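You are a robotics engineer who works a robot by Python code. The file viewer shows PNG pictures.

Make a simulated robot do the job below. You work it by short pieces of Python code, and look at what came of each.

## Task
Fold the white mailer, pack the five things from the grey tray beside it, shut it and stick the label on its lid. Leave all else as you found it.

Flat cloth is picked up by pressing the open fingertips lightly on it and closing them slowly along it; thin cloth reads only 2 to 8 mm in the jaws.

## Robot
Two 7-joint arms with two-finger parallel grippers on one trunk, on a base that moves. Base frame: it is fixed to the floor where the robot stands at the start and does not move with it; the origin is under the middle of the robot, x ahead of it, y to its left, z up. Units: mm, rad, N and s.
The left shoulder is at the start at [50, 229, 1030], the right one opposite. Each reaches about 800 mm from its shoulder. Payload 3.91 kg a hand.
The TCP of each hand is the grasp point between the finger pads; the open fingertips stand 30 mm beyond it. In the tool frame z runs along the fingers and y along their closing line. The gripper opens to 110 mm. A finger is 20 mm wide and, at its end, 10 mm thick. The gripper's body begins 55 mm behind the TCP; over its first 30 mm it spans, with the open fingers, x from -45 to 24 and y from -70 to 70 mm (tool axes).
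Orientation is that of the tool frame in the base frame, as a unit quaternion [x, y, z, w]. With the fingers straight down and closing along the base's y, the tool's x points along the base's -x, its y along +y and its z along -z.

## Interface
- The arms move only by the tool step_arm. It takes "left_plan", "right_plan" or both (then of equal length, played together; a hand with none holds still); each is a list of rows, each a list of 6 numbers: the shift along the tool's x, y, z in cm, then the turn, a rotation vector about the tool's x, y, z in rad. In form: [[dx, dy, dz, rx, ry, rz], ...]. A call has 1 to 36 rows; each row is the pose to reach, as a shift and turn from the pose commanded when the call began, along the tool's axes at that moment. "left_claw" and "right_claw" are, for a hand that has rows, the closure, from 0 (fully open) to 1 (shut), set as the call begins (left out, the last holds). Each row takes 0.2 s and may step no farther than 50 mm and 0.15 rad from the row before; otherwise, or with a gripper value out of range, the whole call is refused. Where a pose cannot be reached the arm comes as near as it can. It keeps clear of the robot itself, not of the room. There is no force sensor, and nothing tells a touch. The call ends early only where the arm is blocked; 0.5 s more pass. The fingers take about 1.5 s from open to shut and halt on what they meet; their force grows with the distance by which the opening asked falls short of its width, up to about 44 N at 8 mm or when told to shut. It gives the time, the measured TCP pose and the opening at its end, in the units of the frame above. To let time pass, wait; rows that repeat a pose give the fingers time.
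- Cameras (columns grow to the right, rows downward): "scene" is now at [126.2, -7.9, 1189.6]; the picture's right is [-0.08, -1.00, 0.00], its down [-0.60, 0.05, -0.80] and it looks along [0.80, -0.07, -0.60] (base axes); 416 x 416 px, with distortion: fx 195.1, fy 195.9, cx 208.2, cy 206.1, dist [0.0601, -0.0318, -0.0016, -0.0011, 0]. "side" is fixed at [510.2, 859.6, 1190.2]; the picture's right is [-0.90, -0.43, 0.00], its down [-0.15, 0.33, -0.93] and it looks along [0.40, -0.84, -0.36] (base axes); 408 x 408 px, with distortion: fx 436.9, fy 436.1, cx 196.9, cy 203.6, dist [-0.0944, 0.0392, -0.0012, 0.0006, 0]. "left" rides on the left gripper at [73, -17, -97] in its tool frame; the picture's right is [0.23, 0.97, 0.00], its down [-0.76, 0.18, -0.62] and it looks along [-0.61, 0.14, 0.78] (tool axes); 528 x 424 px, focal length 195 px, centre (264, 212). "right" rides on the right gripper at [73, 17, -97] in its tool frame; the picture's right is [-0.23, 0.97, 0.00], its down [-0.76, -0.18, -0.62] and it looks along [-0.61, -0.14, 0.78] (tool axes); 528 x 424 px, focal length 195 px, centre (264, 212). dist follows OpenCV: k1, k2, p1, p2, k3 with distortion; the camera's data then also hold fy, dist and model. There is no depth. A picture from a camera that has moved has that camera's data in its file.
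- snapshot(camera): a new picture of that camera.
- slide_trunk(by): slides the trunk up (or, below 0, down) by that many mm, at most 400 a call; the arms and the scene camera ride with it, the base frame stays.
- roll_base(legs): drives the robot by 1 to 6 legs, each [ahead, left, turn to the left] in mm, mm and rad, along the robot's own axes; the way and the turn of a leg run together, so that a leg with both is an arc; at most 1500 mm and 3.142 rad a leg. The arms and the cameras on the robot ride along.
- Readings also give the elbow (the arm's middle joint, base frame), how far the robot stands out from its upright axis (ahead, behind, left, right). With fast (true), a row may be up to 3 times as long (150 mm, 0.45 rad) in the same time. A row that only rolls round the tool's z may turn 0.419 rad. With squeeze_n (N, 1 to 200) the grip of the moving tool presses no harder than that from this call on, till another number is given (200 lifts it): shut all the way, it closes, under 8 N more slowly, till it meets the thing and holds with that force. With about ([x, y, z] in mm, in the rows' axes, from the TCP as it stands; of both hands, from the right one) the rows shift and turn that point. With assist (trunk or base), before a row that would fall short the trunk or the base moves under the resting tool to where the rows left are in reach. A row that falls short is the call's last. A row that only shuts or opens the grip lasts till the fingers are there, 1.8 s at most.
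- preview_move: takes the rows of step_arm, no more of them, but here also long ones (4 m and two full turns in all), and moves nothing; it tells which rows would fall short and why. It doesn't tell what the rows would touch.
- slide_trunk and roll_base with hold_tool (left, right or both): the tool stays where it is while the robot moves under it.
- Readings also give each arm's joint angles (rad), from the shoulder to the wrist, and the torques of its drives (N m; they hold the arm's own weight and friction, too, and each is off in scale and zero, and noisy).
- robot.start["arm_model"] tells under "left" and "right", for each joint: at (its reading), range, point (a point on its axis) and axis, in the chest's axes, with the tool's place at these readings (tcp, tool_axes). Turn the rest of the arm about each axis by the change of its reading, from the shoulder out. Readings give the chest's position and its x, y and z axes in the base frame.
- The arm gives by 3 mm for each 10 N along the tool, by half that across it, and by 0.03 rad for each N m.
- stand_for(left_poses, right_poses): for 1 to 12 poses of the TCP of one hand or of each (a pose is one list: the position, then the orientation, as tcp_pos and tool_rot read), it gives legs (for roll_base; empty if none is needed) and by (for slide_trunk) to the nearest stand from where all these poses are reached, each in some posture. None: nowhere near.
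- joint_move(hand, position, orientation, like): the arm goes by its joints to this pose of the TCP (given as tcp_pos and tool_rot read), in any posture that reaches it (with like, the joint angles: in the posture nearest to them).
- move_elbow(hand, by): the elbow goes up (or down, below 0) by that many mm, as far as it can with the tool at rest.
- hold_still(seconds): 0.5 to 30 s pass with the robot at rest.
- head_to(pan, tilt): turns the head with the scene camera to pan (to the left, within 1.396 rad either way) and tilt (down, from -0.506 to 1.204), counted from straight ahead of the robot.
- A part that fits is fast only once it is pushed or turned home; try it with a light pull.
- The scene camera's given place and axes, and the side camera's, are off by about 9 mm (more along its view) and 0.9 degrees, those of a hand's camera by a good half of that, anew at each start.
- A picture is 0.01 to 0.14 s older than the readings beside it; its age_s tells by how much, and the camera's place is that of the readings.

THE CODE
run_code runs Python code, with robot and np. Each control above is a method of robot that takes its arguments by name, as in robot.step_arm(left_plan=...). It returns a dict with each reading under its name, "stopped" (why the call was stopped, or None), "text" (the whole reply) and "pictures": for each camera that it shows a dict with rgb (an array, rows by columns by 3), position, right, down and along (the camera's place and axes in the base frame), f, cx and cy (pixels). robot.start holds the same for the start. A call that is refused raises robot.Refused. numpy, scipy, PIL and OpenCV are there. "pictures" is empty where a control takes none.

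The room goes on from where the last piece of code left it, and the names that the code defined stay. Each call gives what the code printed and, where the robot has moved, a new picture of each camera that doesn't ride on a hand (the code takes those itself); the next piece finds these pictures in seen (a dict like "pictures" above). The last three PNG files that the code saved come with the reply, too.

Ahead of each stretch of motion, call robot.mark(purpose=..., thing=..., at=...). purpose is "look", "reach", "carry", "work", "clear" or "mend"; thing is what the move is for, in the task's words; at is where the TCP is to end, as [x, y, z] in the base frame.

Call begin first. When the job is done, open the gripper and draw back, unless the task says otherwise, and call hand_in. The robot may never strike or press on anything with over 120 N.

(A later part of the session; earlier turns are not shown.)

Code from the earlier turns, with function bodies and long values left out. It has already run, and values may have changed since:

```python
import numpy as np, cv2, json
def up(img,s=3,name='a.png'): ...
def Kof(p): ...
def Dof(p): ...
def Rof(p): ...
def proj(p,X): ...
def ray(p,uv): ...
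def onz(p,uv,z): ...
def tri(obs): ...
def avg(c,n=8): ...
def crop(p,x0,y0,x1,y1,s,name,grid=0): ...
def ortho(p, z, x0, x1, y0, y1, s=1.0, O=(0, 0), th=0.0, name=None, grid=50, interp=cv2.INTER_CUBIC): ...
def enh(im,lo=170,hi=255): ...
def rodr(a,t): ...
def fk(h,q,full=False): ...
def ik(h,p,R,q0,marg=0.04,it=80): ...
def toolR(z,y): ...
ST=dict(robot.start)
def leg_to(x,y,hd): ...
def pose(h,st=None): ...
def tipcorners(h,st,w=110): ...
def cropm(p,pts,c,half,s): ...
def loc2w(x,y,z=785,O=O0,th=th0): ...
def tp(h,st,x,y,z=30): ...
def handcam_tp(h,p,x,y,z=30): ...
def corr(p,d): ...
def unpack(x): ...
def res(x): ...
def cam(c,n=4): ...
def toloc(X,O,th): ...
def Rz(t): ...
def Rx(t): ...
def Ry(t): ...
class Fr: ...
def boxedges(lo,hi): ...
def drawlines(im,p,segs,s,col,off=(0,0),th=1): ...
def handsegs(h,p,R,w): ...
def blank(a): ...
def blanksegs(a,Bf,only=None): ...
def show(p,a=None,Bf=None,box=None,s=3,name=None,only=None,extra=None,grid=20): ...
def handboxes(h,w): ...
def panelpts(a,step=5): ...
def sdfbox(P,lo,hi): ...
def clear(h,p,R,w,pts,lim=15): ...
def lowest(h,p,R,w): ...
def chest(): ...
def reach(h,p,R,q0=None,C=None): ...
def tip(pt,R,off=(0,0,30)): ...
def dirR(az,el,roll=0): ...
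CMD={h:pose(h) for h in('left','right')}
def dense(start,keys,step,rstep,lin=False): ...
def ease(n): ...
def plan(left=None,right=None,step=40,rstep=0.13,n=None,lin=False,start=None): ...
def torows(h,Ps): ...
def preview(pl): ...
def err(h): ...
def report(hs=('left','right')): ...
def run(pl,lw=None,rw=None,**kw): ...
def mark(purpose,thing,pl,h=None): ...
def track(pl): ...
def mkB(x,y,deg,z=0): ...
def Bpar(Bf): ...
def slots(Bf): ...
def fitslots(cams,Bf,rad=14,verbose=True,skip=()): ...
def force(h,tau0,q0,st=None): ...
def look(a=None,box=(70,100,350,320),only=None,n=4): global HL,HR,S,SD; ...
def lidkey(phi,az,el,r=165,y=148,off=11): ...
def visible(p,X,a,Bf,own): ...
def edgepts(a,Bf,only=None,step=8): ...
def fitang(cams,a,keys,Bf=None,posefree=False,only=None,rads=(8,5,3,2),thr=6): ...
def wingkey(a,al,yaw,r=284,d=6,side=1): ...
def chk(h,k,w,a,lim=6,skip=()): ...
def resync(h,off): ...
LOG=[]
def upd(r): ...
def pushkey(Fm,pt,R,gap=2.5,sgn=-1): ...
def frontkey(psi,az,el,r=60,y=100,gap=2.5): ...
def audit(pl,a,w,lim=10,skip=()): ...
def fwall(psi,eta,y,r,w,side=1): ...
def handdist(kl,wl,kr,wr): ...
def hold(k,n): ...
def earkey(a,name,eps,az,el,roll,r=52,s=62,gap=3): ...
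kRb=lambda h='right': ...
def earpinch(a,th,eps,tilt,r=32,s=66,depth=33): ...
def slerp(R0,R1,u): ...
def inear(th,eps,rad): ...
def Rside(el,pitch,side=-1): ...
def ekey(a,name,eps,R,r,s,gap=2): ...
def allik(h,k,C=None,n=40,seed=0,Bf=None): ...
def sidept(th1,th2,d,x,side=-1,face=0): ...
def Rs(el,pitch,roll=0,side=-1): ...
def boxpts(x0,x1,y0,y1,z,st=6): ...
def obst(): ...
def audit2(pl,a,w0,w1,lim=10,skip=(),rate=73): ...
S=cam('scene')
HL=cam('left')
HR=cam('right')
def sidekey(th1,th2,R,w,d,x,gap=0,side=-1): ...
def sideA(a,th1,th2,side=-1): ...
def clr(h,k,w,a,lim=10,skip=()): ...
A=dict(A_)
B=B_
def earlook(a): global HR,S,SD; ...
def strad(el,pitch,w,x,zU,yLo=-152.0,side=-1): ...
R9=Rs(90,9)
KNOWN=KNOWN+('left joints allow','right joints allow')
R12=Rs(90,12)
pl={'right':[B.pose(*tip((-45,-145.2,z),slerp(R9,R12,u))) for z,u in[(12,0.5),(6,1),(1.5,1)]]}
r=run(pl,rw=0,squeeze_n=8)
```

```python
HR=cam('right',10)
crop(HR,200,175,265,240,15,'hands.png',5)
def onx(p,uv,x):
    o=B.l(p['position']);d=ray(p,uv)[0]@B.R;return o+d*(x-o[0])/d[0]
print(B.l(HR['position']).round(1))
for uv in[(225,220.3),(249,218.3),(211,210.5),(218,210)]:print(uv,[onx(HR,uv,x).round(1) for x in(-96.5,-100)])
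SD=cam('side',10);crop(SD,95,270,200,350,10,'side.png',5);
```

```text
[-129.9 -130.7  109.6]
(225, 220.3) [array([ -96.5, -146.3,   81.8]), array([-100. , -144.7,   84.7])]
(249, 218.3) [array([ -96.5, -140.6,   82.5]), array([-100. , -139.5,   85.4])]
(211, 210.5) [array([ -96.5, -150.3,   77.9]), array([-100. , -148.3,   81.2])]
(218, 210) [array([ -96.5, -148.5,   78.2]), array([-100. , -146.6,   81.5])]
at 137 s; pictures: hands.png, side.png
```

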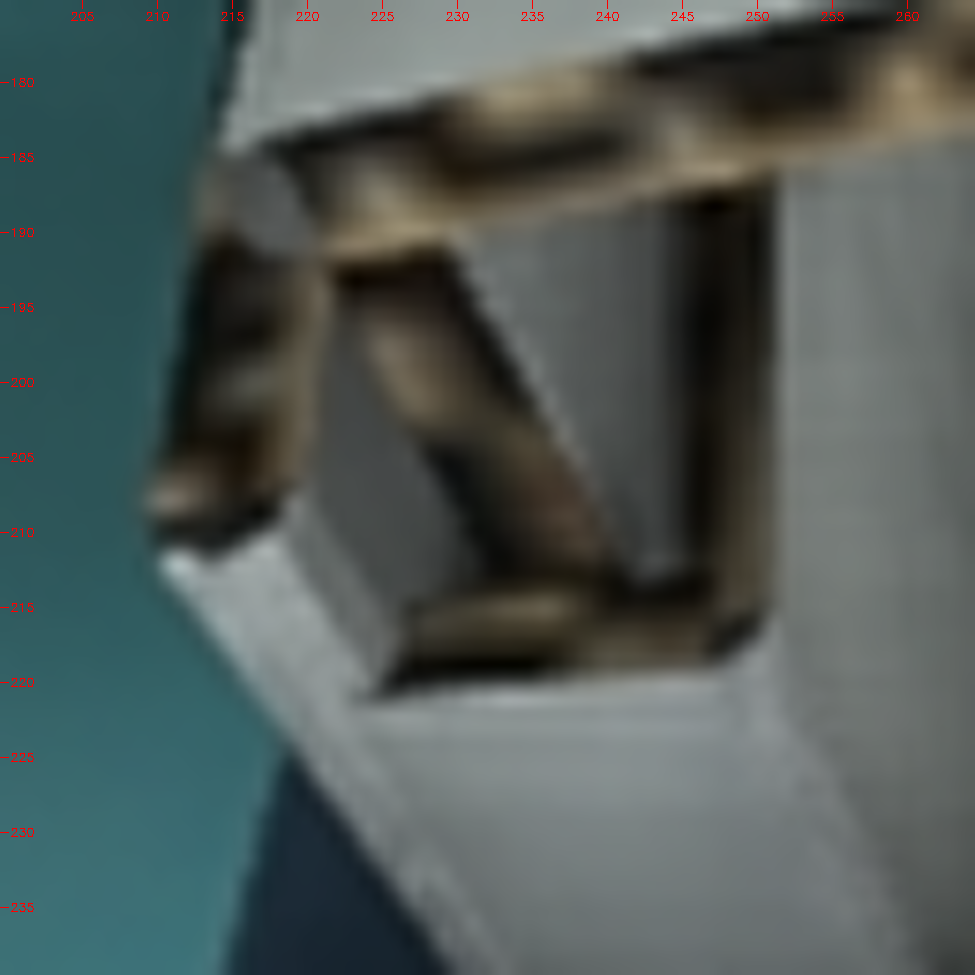

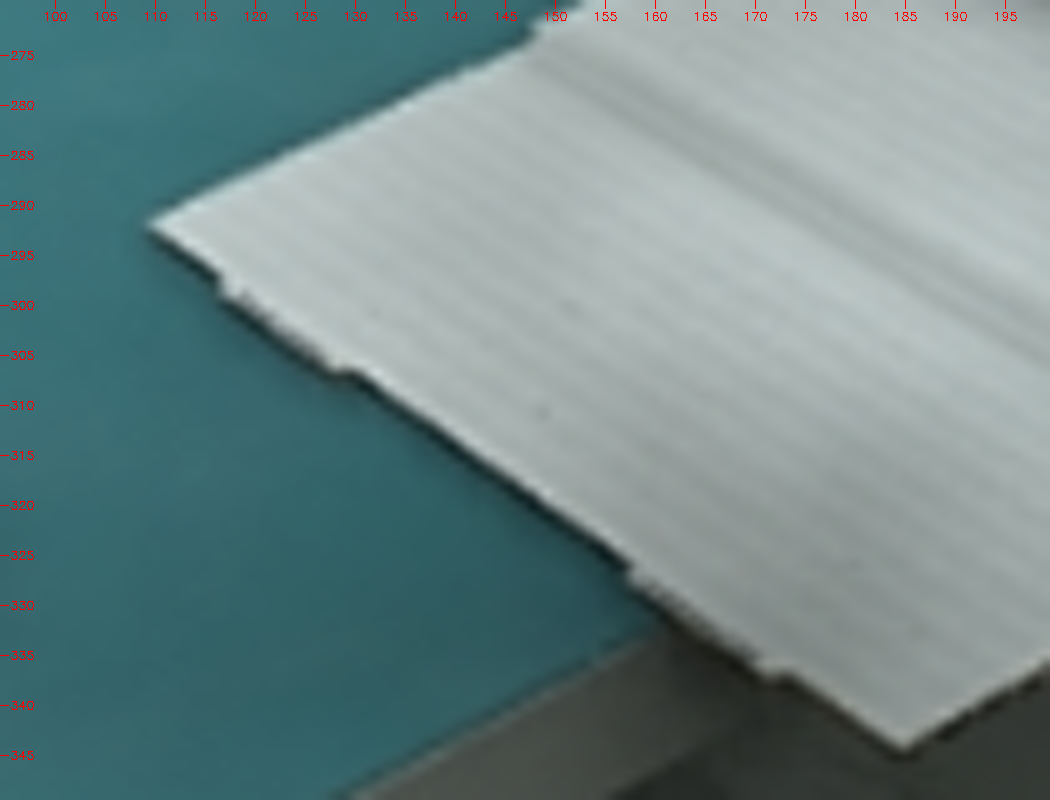

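```python
B=mkB(-106.6,-8.0,1.1);A.update(back=87.5,front=87.5,oR=90,iR=180,efR=90,ebR=90,ebL=87,efL=98,wL=6)
def RL(el,pt,ro=0): return Rs(el,pt,ro,1)
LSL=[(0,0,0,22,52,38,-74,8),(12,0,2,22,50,38,-74,0),(30,0,8,22,44,40,-73,0),(50,0,16,21,36,42,-72,0),(70,0,26,19,26,44,-71,0),(89,0,35,17,16,46,-70,0)]
kSL=[sidekey(t1,t2,RL(el,pt,ro),60,d,x,g,1) for t1,t2,el,pt,ro,d,x,g in LSL]
pL,RLc=kRb('left');tL=pL+30*RLc[:,2]
k0=kSL[0]
ks=[tip((tL[0]-4,tL[1]+2,45),RLc),tip((tL[0]-14,tL[1]+10,94),slerp(RLc,RL(85,16,0),0.5)),tip((-15,185,108),RL(72,17,6)),tip((-80,235,78),RL(46,19,24)),tip((-140,262,22),RL(22,20,40)),(k0[0]+[-56,5,12],RL(7,21,48)),(k0[0]+[-40,3,0],k0[1]),k0]
plU=plan([B.pose(*k) for k in ks]);print(len(plU['left']))
audit2(plU,A,3,60,9)
plLift=plan([B.pose(*k)+(26,) for k in kSL[1:]],start={'left':plU['left'][-1]})
ksRoll=[sidekey(t1,t2,RL(el,pt,ro),60,d,x,0,1) for t1,t2,el,pt,ro,d,x in[(90,22,41,16,10,48,-68),(90,42,47,15,5,48,-65),(90,62,53,14,1,47,-62),(90,80,60,13,0,47,-59),(90,97,66,12,0,47,-56),(89,112,73,11,0,49,-53)]]
plRoll=plan([B.pose(*k)+(13,) for k in ksRoll],start={'left':plLift['left'][-1]})
print(len(plLift['left']),len(plRoll['left']))
preview({'left':plU['left']+plLift['left']+plRoll['left']})
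print(min(handdist(k,60,kRb(),9) for k in ksRoll))
```

```text
20
left 0 [ 37. 132.  16.] w17 [(-4.4, 'ebL', 'F+'), (-4.0, 'ebL', 'F+'), (-2.8, 'ebL', 'f+')] ik 0.001 elbow [-250.  383.  240.]
left 1 [ 33. 135.  56.] w32 [(-4.3, 'ebL', 'F+'), (-2.8, 'ebL', 'f+'), (-2.1, 'ebL', 'f+')] ik 0.0 elbow [-248.  392.  257.]
left 13 [-134.  259.   32.] w60 [] ik 0.036 elbow [-535.  531.  324.]
left 14 [-143.  264.   15.] w60 [] ik 0.126 elbow [-555.  528.  322.]
left 15 [-151.  268.  -10.] w60 [] ik 0.241 elbow [-570.  524.  321.]
left 16 [-156.  271.  -31.] w60 [] ik 0.352 elbow [-583.  520.  320.]
left 17 [-149.  270.  -41.] w60 [] ik 0.445 elbow [-595.  516.  316.]
left 18 [-123.  267.  -43.] w60 [] ik 0.503 elbow [-592.  517.  311.]
left 19 [-100.  266.  -43.] w60 [(7.4, 'iL', 'F-'), (7.4, 'iL', 'F-')] ik 0.527 elbow [-580.  521.  311.]
10 8
preview 38 rows: every row is in reach
(181.4, 'f-', 'rail')
at 137 s; pictures: scene, side
```

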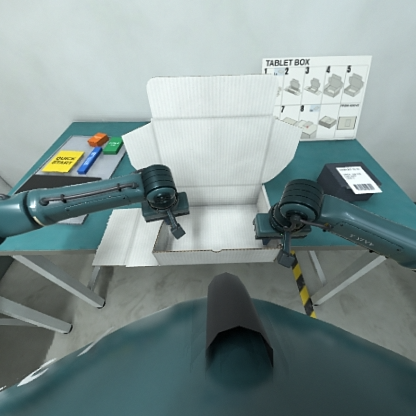

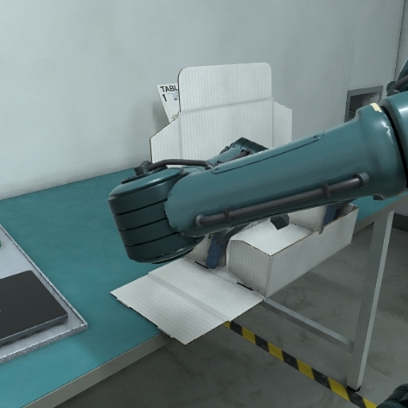

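```python
first=B.pose(*tip(tL+[-1,0,9],RLc))
plU2=plan([B.pose(*k) for k in ks],start={'left':first})
pl={'left':[first]+plU2['left']};pl['right']=hold(CMD['right'],len(pl['left']))
preview(pl)
mark('reach','left side panel of the mailer',pl,'left')
run(pl,lw=60,rw=0,squeeze_n=200)
look(A)
A_,B_=fitang([S,HL,SD],A,['back','front','efL','ebL','wL'],B,True)
```

```text
preview 21 rows: every row is in reach
left tip(B) [-100.9  263.9  -43.1] err [-1.3 -1.8 -0.2] [-0.003  0.001  0.001] w 59.9 q [-0.33  0.55  0.12  1.39  2.27 -1.4   0.48] elb [-441.  408.   91.]
right tip(B) [ -43.4 -146.     5.7] err [ 1.7 -0.5  4.2] [-0.002 -0.005 -0.   ] w 8.8 q [ 0.72  0.7  -1.05  2.11 -2.35  1.7  -2.02] elb [-226. -409.  166.]
{'back': '87.4±0.2', 'front': '86.2±0.3', 'efL': '96.8±0.5', 'ebL': '86.1±0.4', 'wL': '6.6±0.6', 'x': '-106.4±0.4', 'y': '-8.0±0.3', 'th': '1.1±0.1'} n [238, 119, 288] mad 0.46
at 142 s; pictures: scene, side, a.png, hands.png, side.png
```

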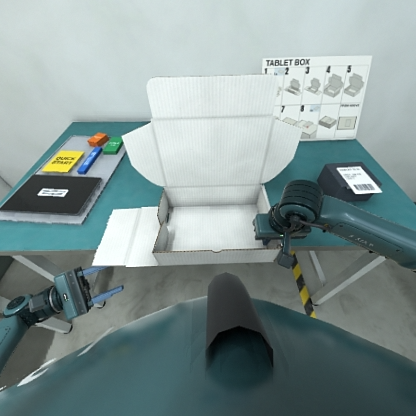

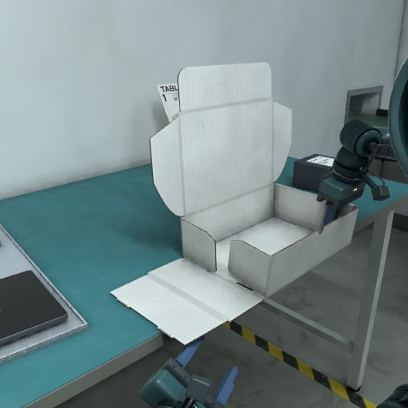

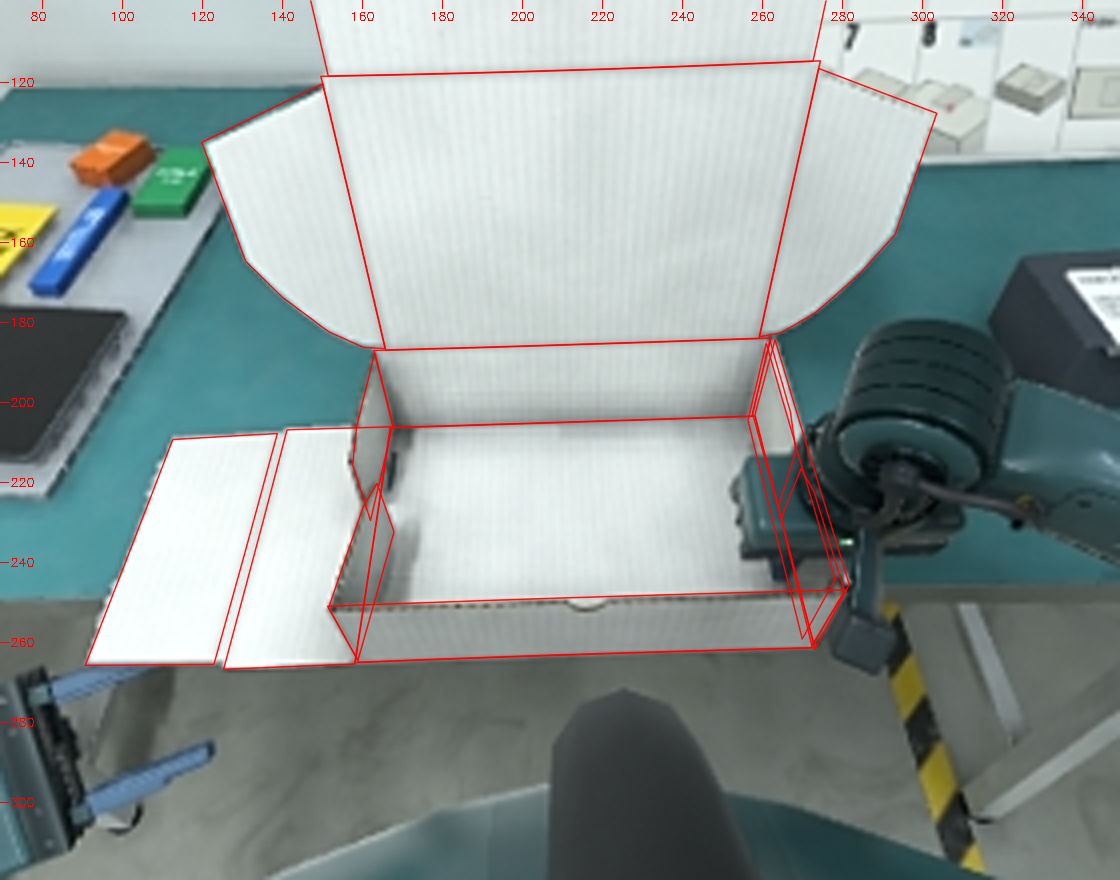

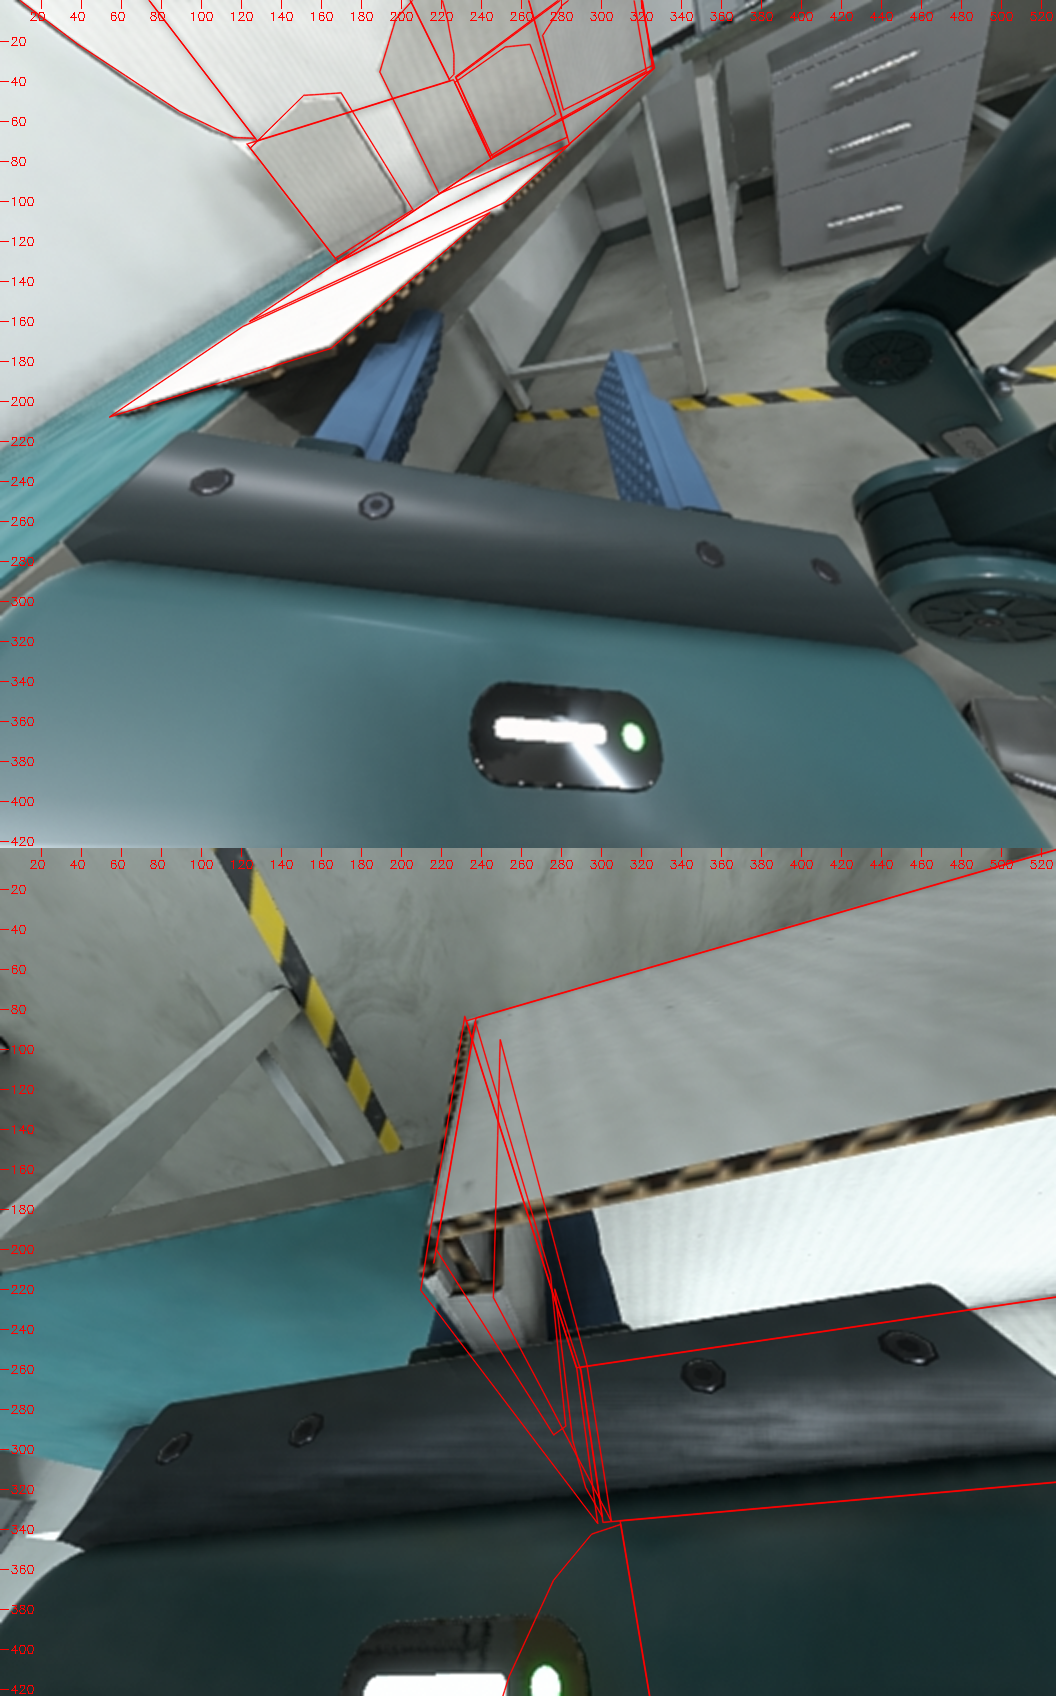

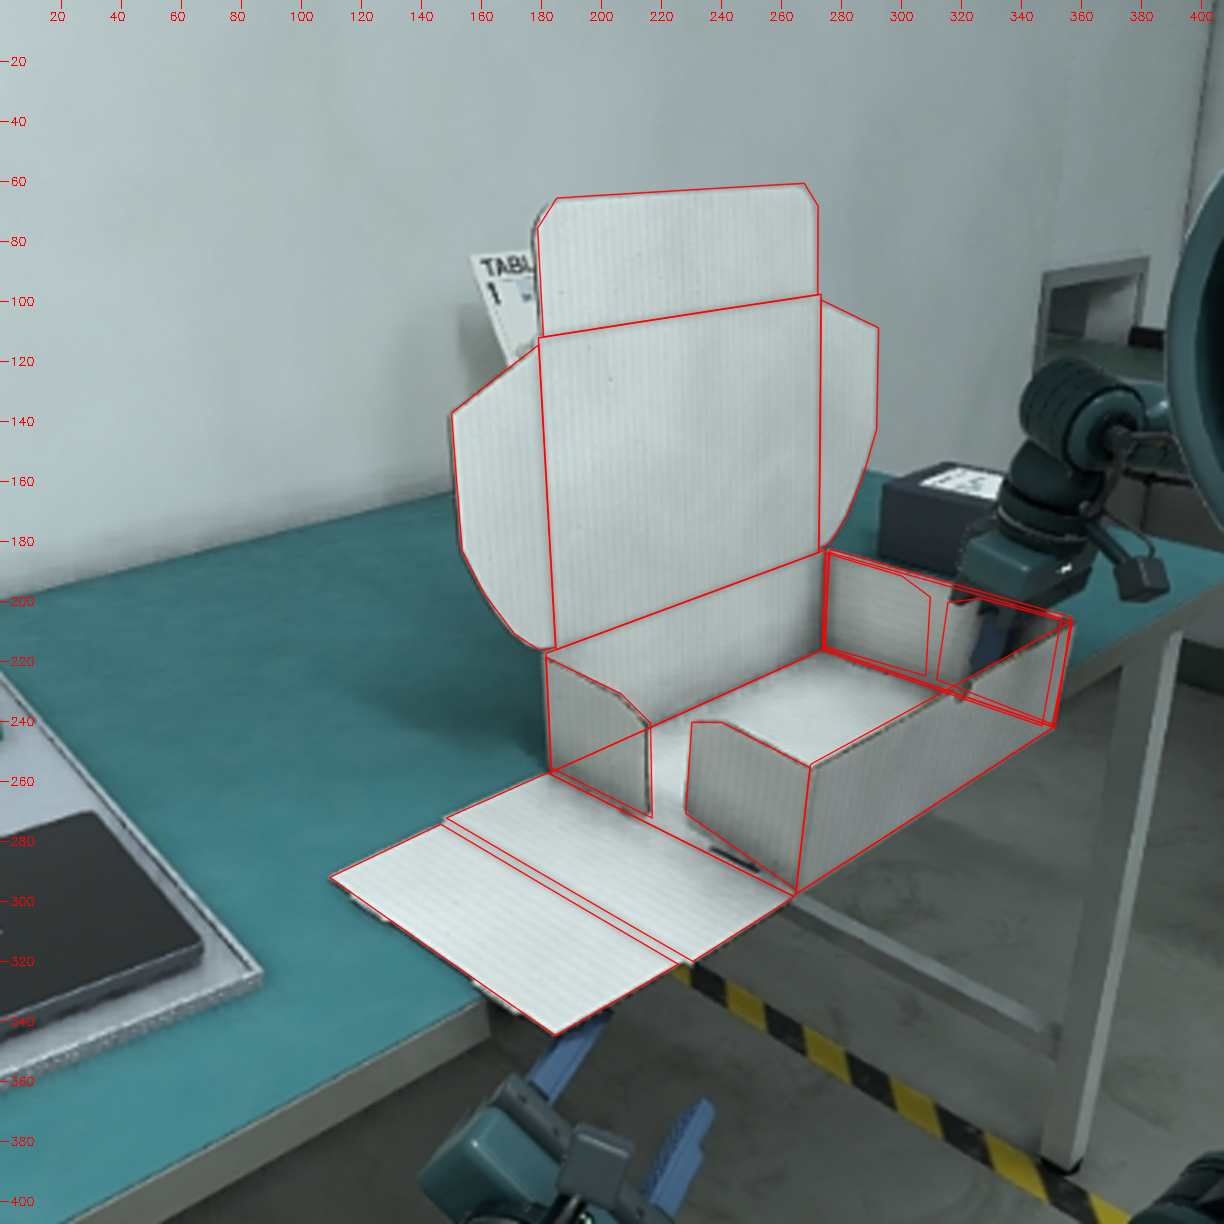

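```python
A=dict(A_);B=B_
mark('work','left side wall of the mailer',plLift,'left')
run(plLift)
report(['right'])
look(dict(A,oL=87,iL=8,ebL=91))
A_,B_=fitang([S,HL,SD],dict(A,oL=87,iL=8,ebL=91),['back','front','efL','ebL','wL','oL','iL'],B,True)
```

```text
left tip(B) [-80.9 173.4 104.8] err [-1.3 -1.6 -0.7] [-0.002  0.004  0.002] w 59.4 q [-0.25  1.    0.04  2.3   1.62 -0.96  0.9 ] elb [-400.  505.  182.]
right tip(B) [ -43.5 -145.7    5.7] err [ 1.8 -0.3  4.2] [ 0.002 -0.004 -0.   ] w 8.8 q [ 0.72  0.71 -1.05  2.11 -2.35  1.69 -2.03] elb [-226. -409.  166.]
{'back': '87.2±0.2', 'front': '86.4±0.4', 'efL': '97.6±0.8', 'ebL': '89.8±0.7', 'wL': '8.5±1.0', 'oL': '85.3±0.9', 'iL': '9.0±1.8', 'x': '-104.7±0.5', 'y': '-9.2±0.5', 'th': '1.0±0.1'} n [232, 108, 113] mad 0.41
at 145 s; pictures: scene, side, a.png, hands.png, side.png
```

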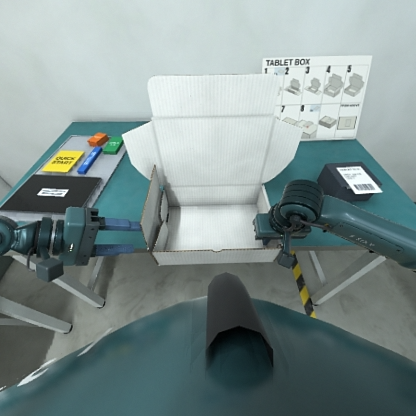

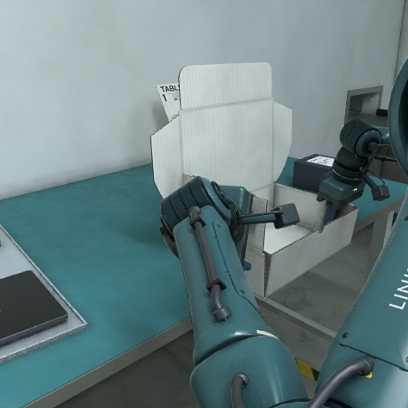

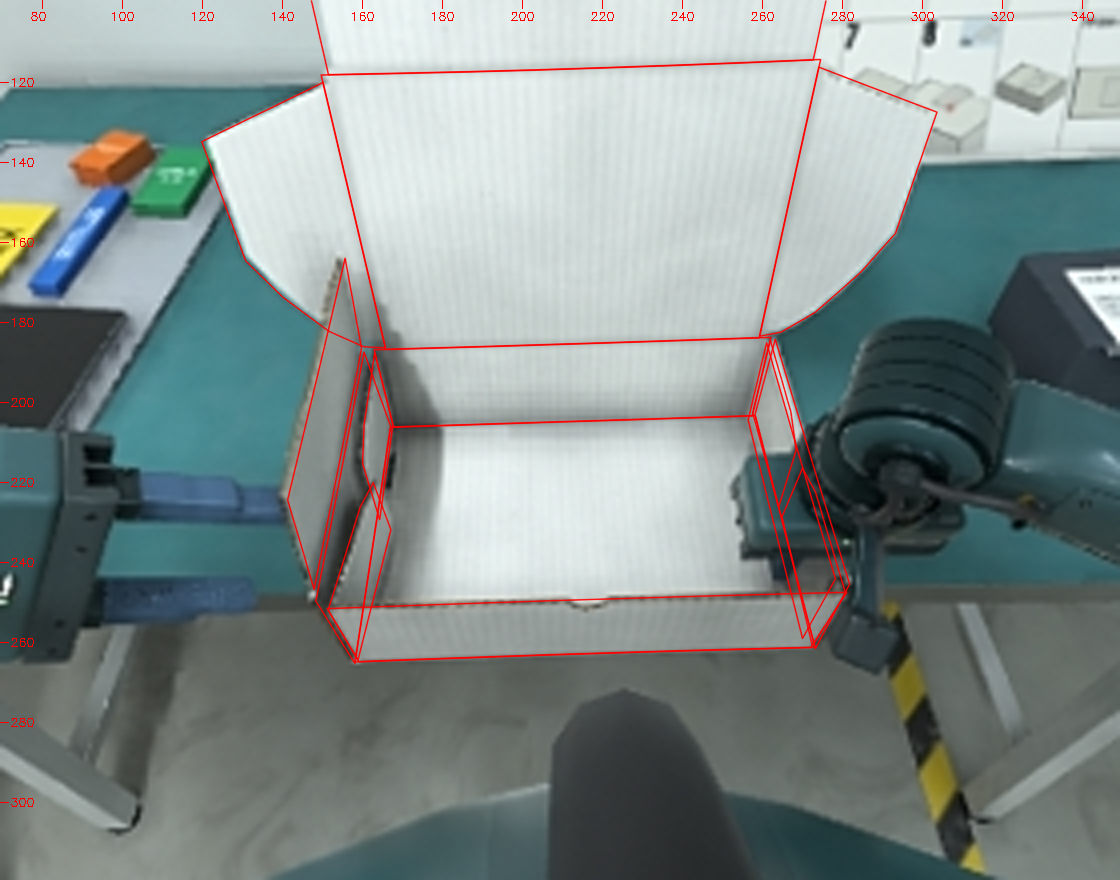

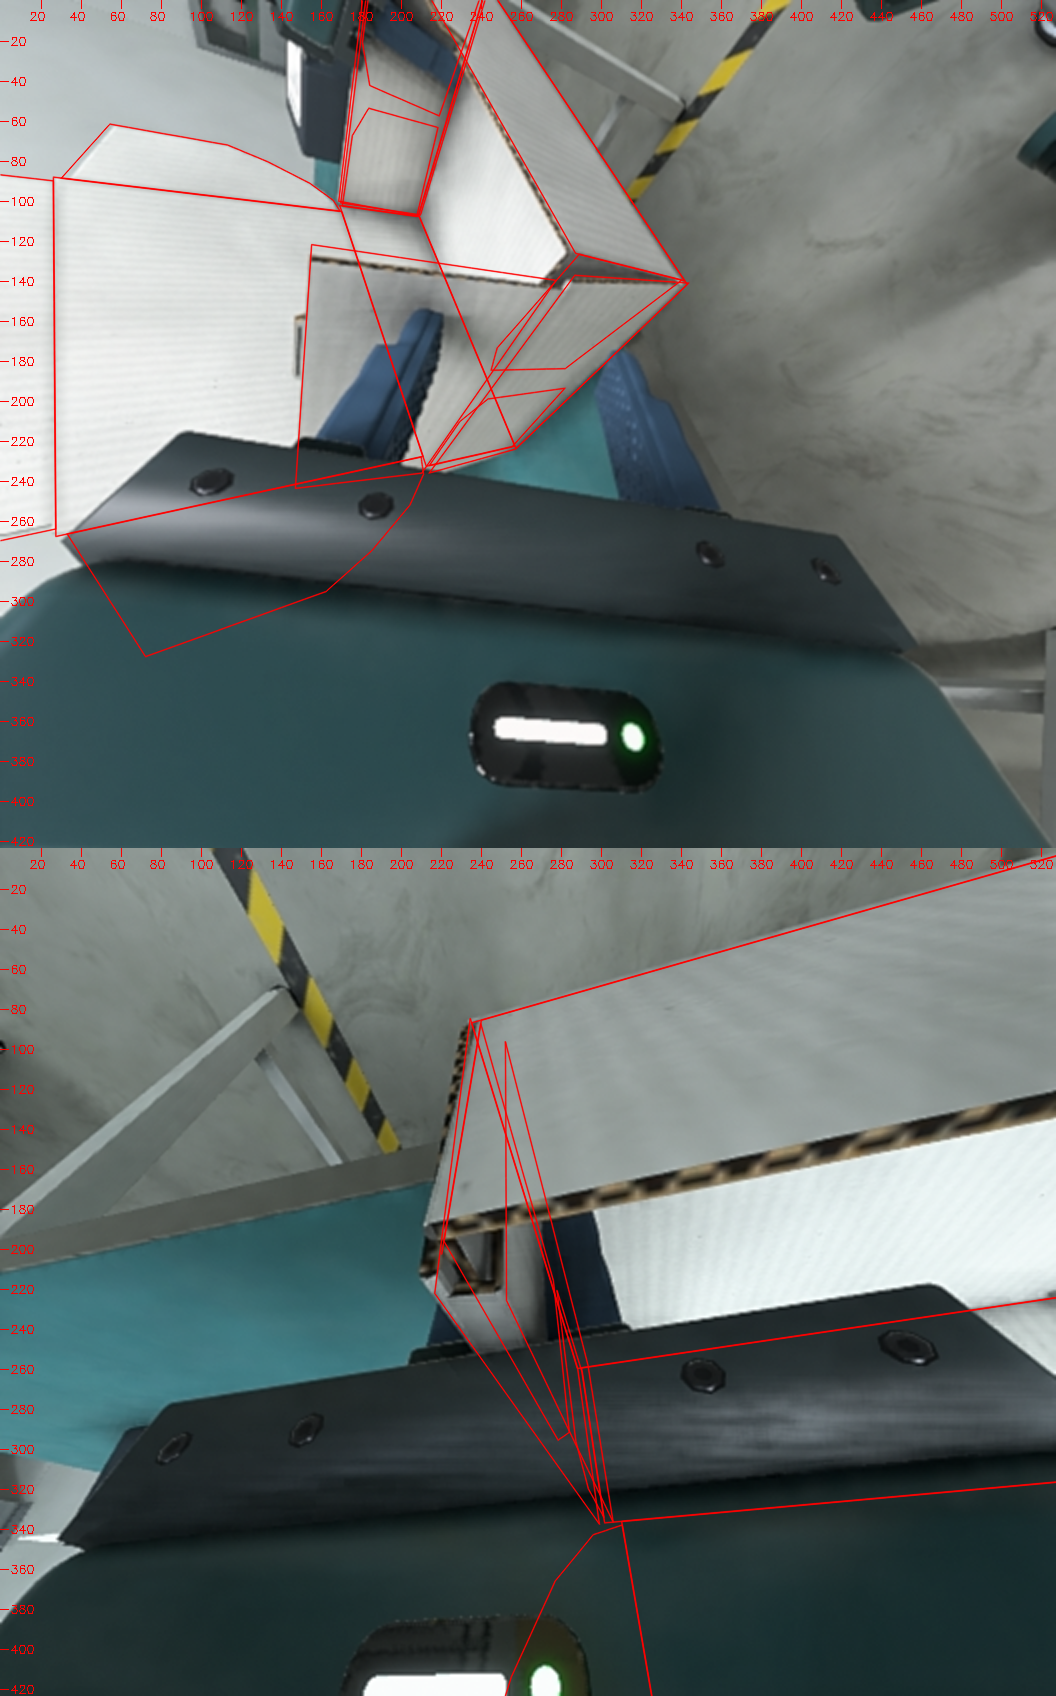

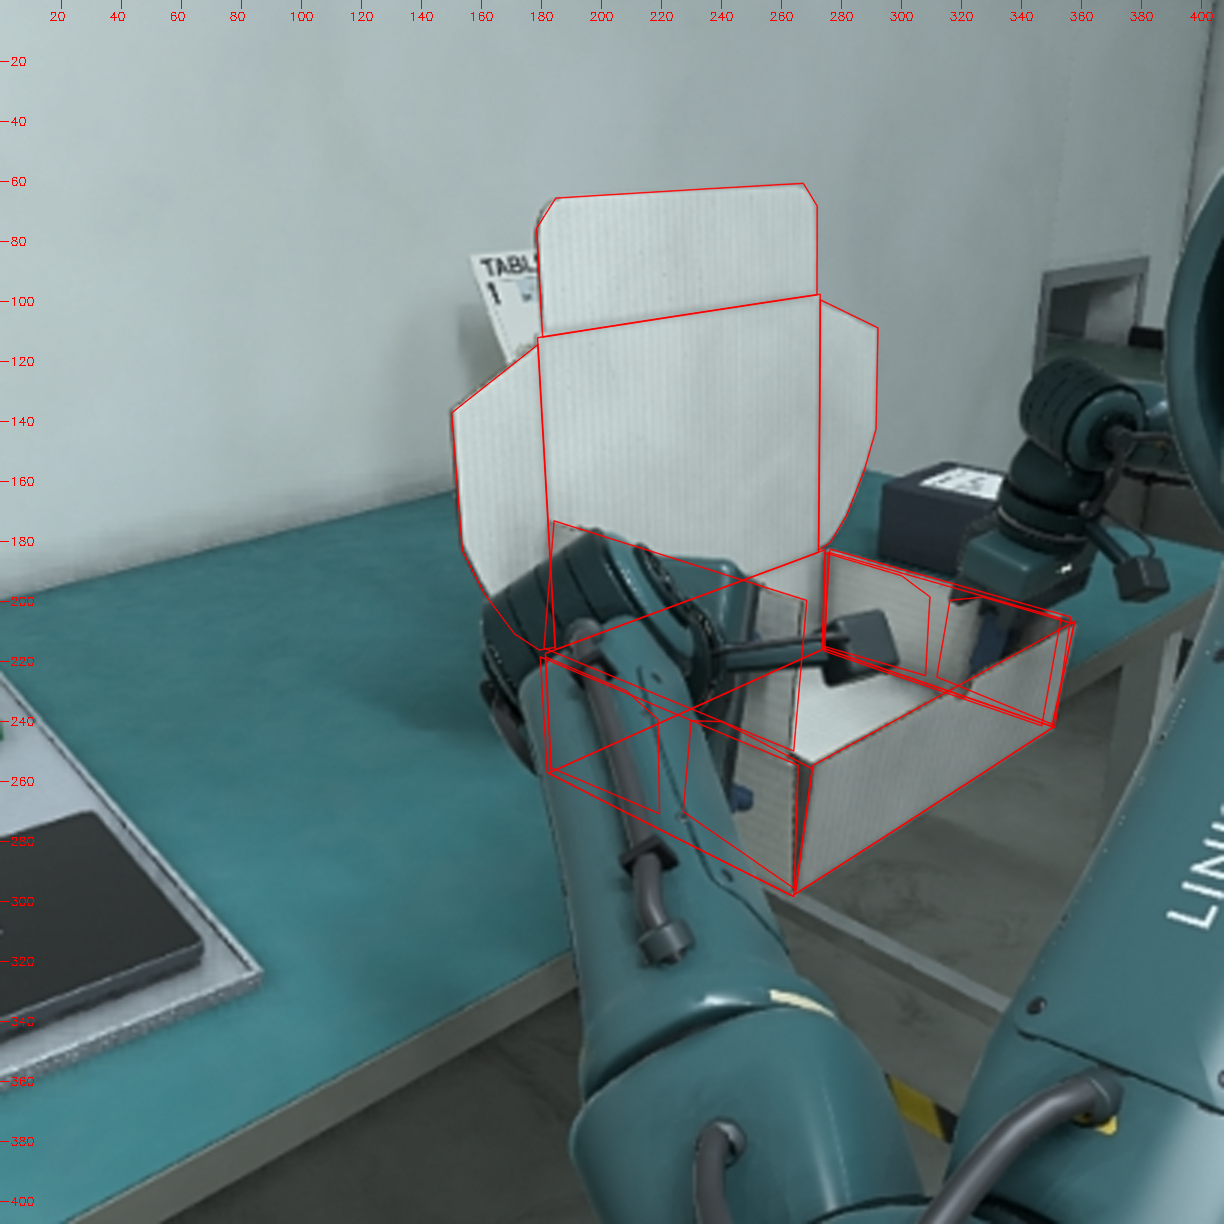

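```python
B=mkB(-106.2,-8.2,1.1)
mark('work','left side wall of the mailer',plRoll,'left')
run(plRoll)
rows=[];n=8
for i in range(n):
    u=(i+1)/n;w=max(34,60-16*(0.2*(i+1)+0.15));s_=u*u*(3-2*u)*0.5+0.5*u
    rows.append(strad(74+16*min(1,u*1.25),11-2*u,w,-52+4*u,70-55*s_,-157.5+5*min(1,u*2.5),1))
pl={'left':[B.pose(*k) for k in rows]}
print([(k[0]+30*k[1][:,2]).round().tolist() for k in rows])
ok=lambda h,lim=3.5:err(h)[0][2]<1.8 and np.linalg.norm(err(h)[0])<lim
if ok('left'):
    mark('work','left side wall of the mailer',pl,'left')
    run({'left':pl['left'][:3]},lw=48,squeeze_n=10)
    if ok('left') and ST['left_width']<51:
        run({'left':pl['left'][3:]},lw=34,squeeze_n=10)
report(['right'])
look(dict(A,oL=90,iL=160,ebL=90,efL=92))
```

```text
left tip(B) [-55.9 127.9  66.6] err [-2.5 -1.5  3.1] [-0.007  0.001 -0.001] w 59.8 q [ 0.59  0.73 -0.74  2.25  1.   -1.65  1.14] elb [-234.  431.  156.]
[[-52.0, 129.0, 59.0], [-51.0, 129.0, 54.0], [-50.0, 129.0, 47.0], [-50.0, 130.0, 40.0], [-50.0, 132.0, 33.0], [-49.0, 133.0, 26.0], [-48.0, 135.0, 20.0], [-48.0, 136.0, 15.0]]
right tip(B) [ -41.9 -145.4    5.2] err [ 3.6 -0.   3.7] [-0.002 -0.003 -0.007] w 8.8 q [ 0.72  0.7  -1.05  2.11 -2.35  1.7  -2.02] elb [-226. -405.  165.]
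at 147 s; pictures: scene, side, a.png, hands.png, side.png
```

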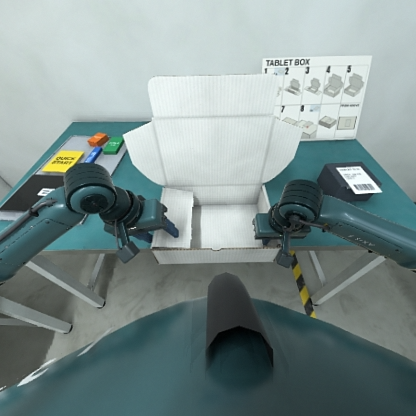

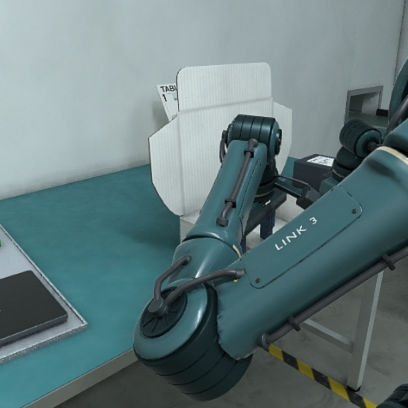

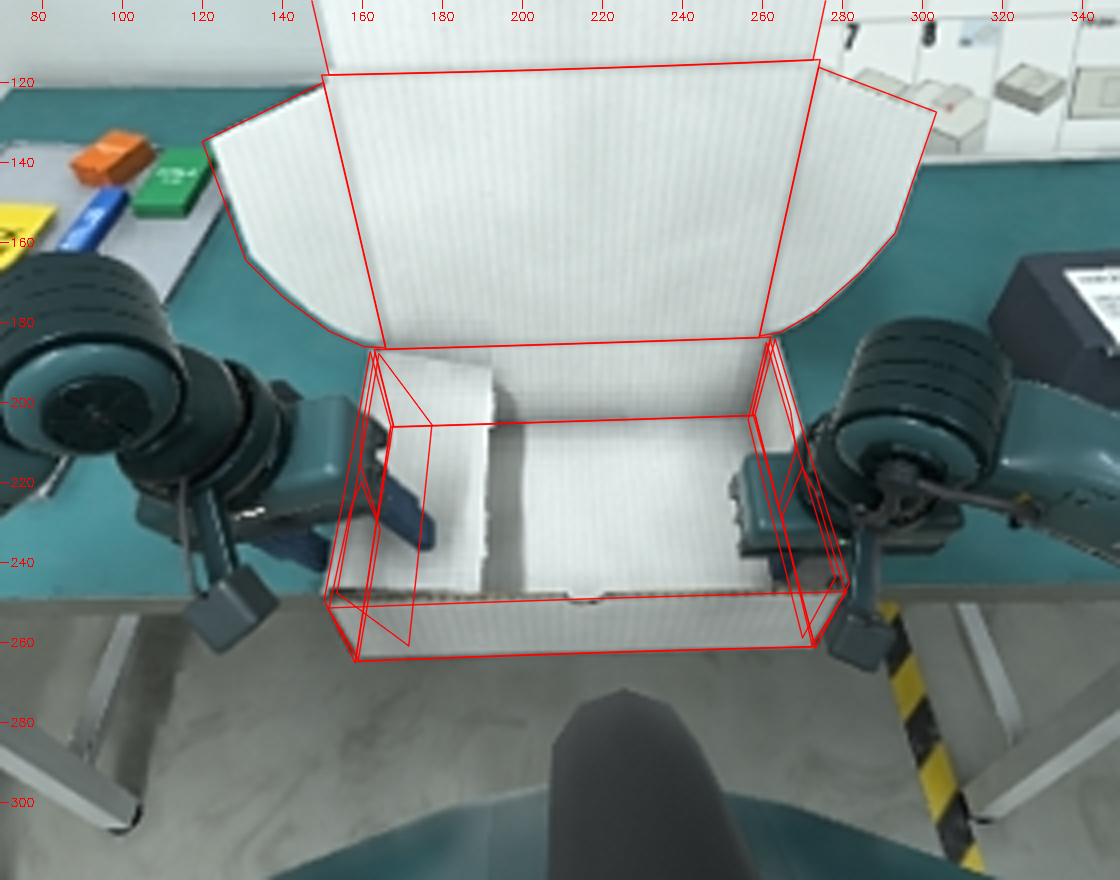

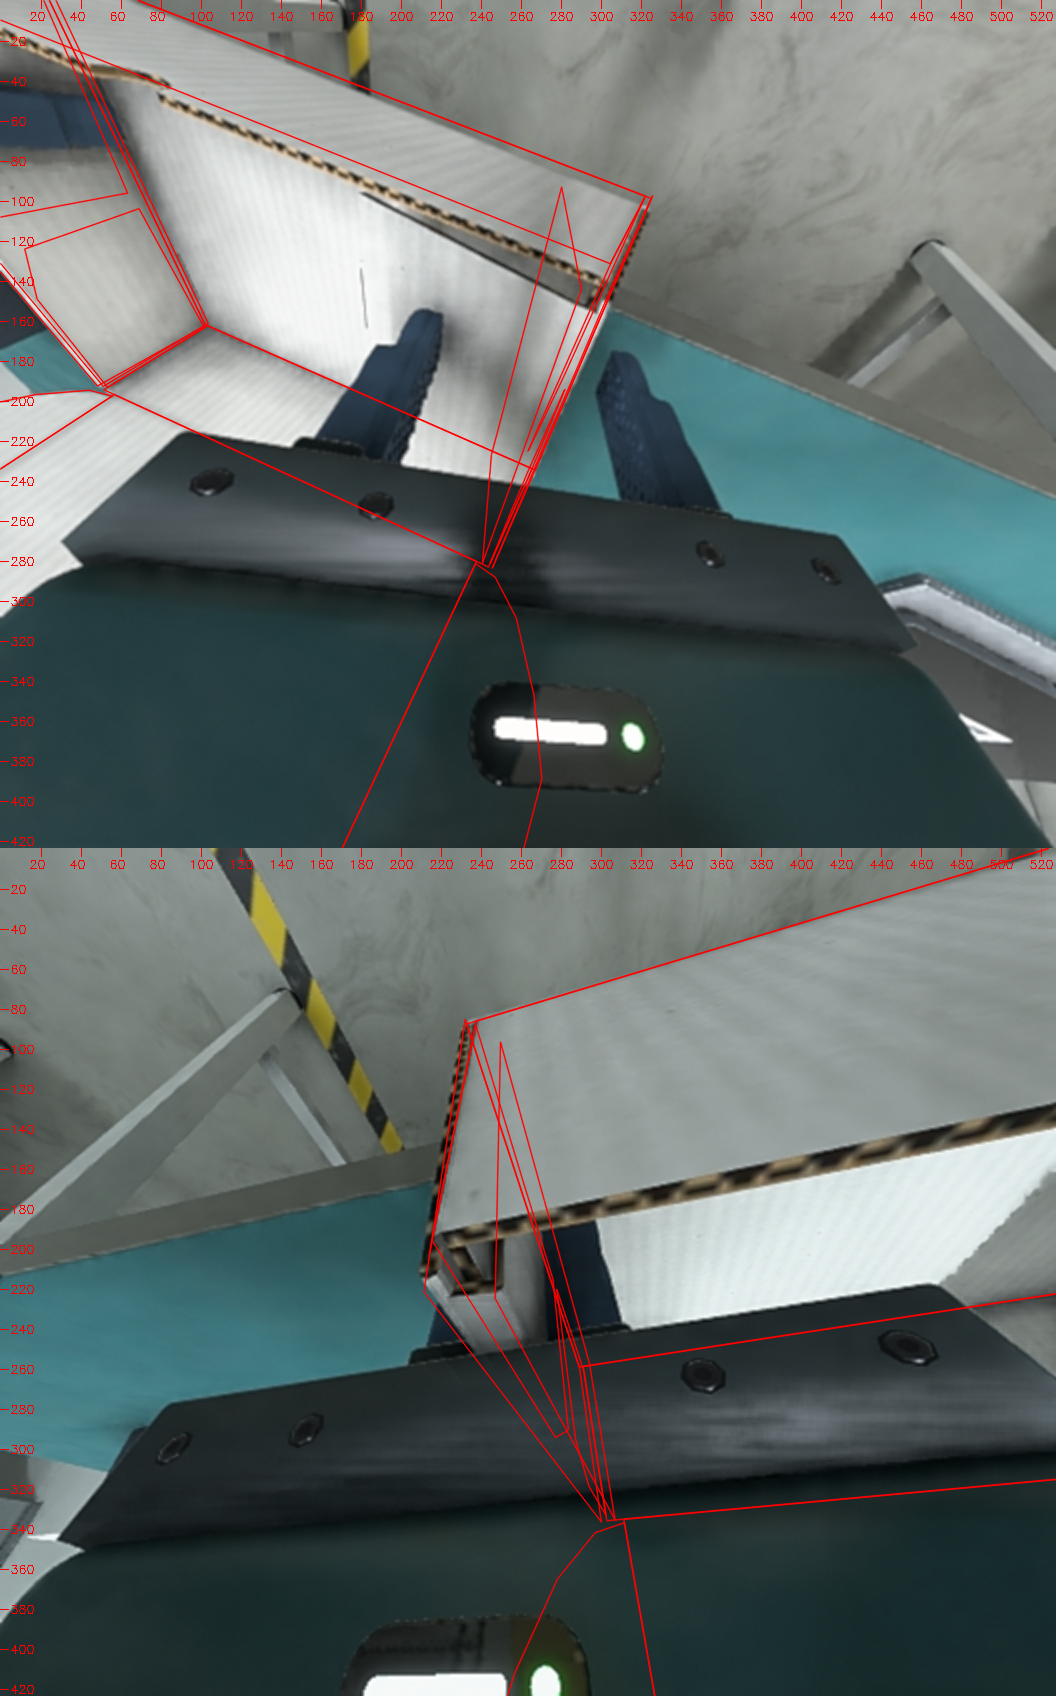

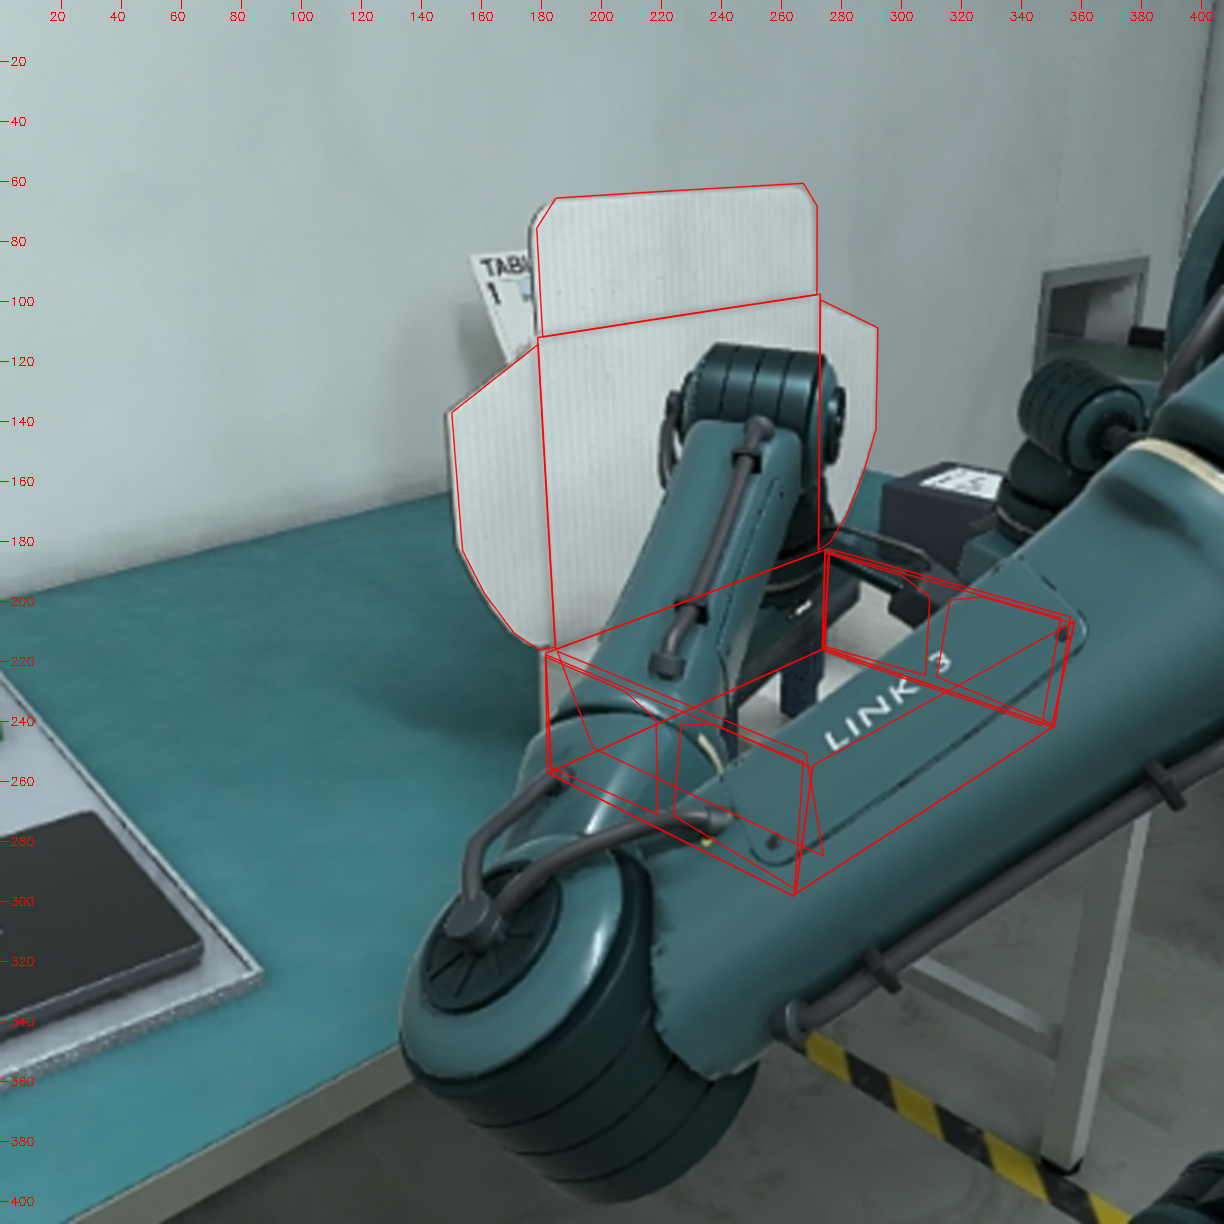

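```python
HL=cam('left',10)
crop(HL,230,110,330,190,11,'hands.png',5)
A_,B_=fitang([S,HL,SD],dict(A,oL=90,iL=107,front=87.5),['back','front','oL','iL'],B,True,only=['back','front','oL','iL','lid','wL','wR','tuck'])
print(B.l(HL['position']).round(1))
for uv in[(297,154),(180,95),(303,149)]:print(uv,[onx(HL,uv,x).round(1) for x in(-93,-96,-100)])
```

```text
{'back': '87.2±0.2', 'front': '86.3±0.3', 'oL': '91.8±0.6', 'iL': '103.6±0.5', 'x': '-103.6±0.4', 'y': '-8.9±0.4', 'th': '0.6±0.1'} n [161, 51, 74] mad 0.48
[-146.6  149.   180. ]
(297, 154) [array([-93. , 146.5,  84.7]), array([-96. , 146.6,  90. ]), array([-100. ,  146.8,   97.1])]
(180, 95) [array([-93. ,  68.3,  72.7]), array([-96. ,  72.8,  78.7]), array([-100. ,   78.9,   86.7])]
(303, 149) [array([-93. , 148.3,  77.3]), array([-96. , 148.3,  83. ]), array([-100. ,  148.4,   90.7])]
at 147 s; pictures: hands.png
```

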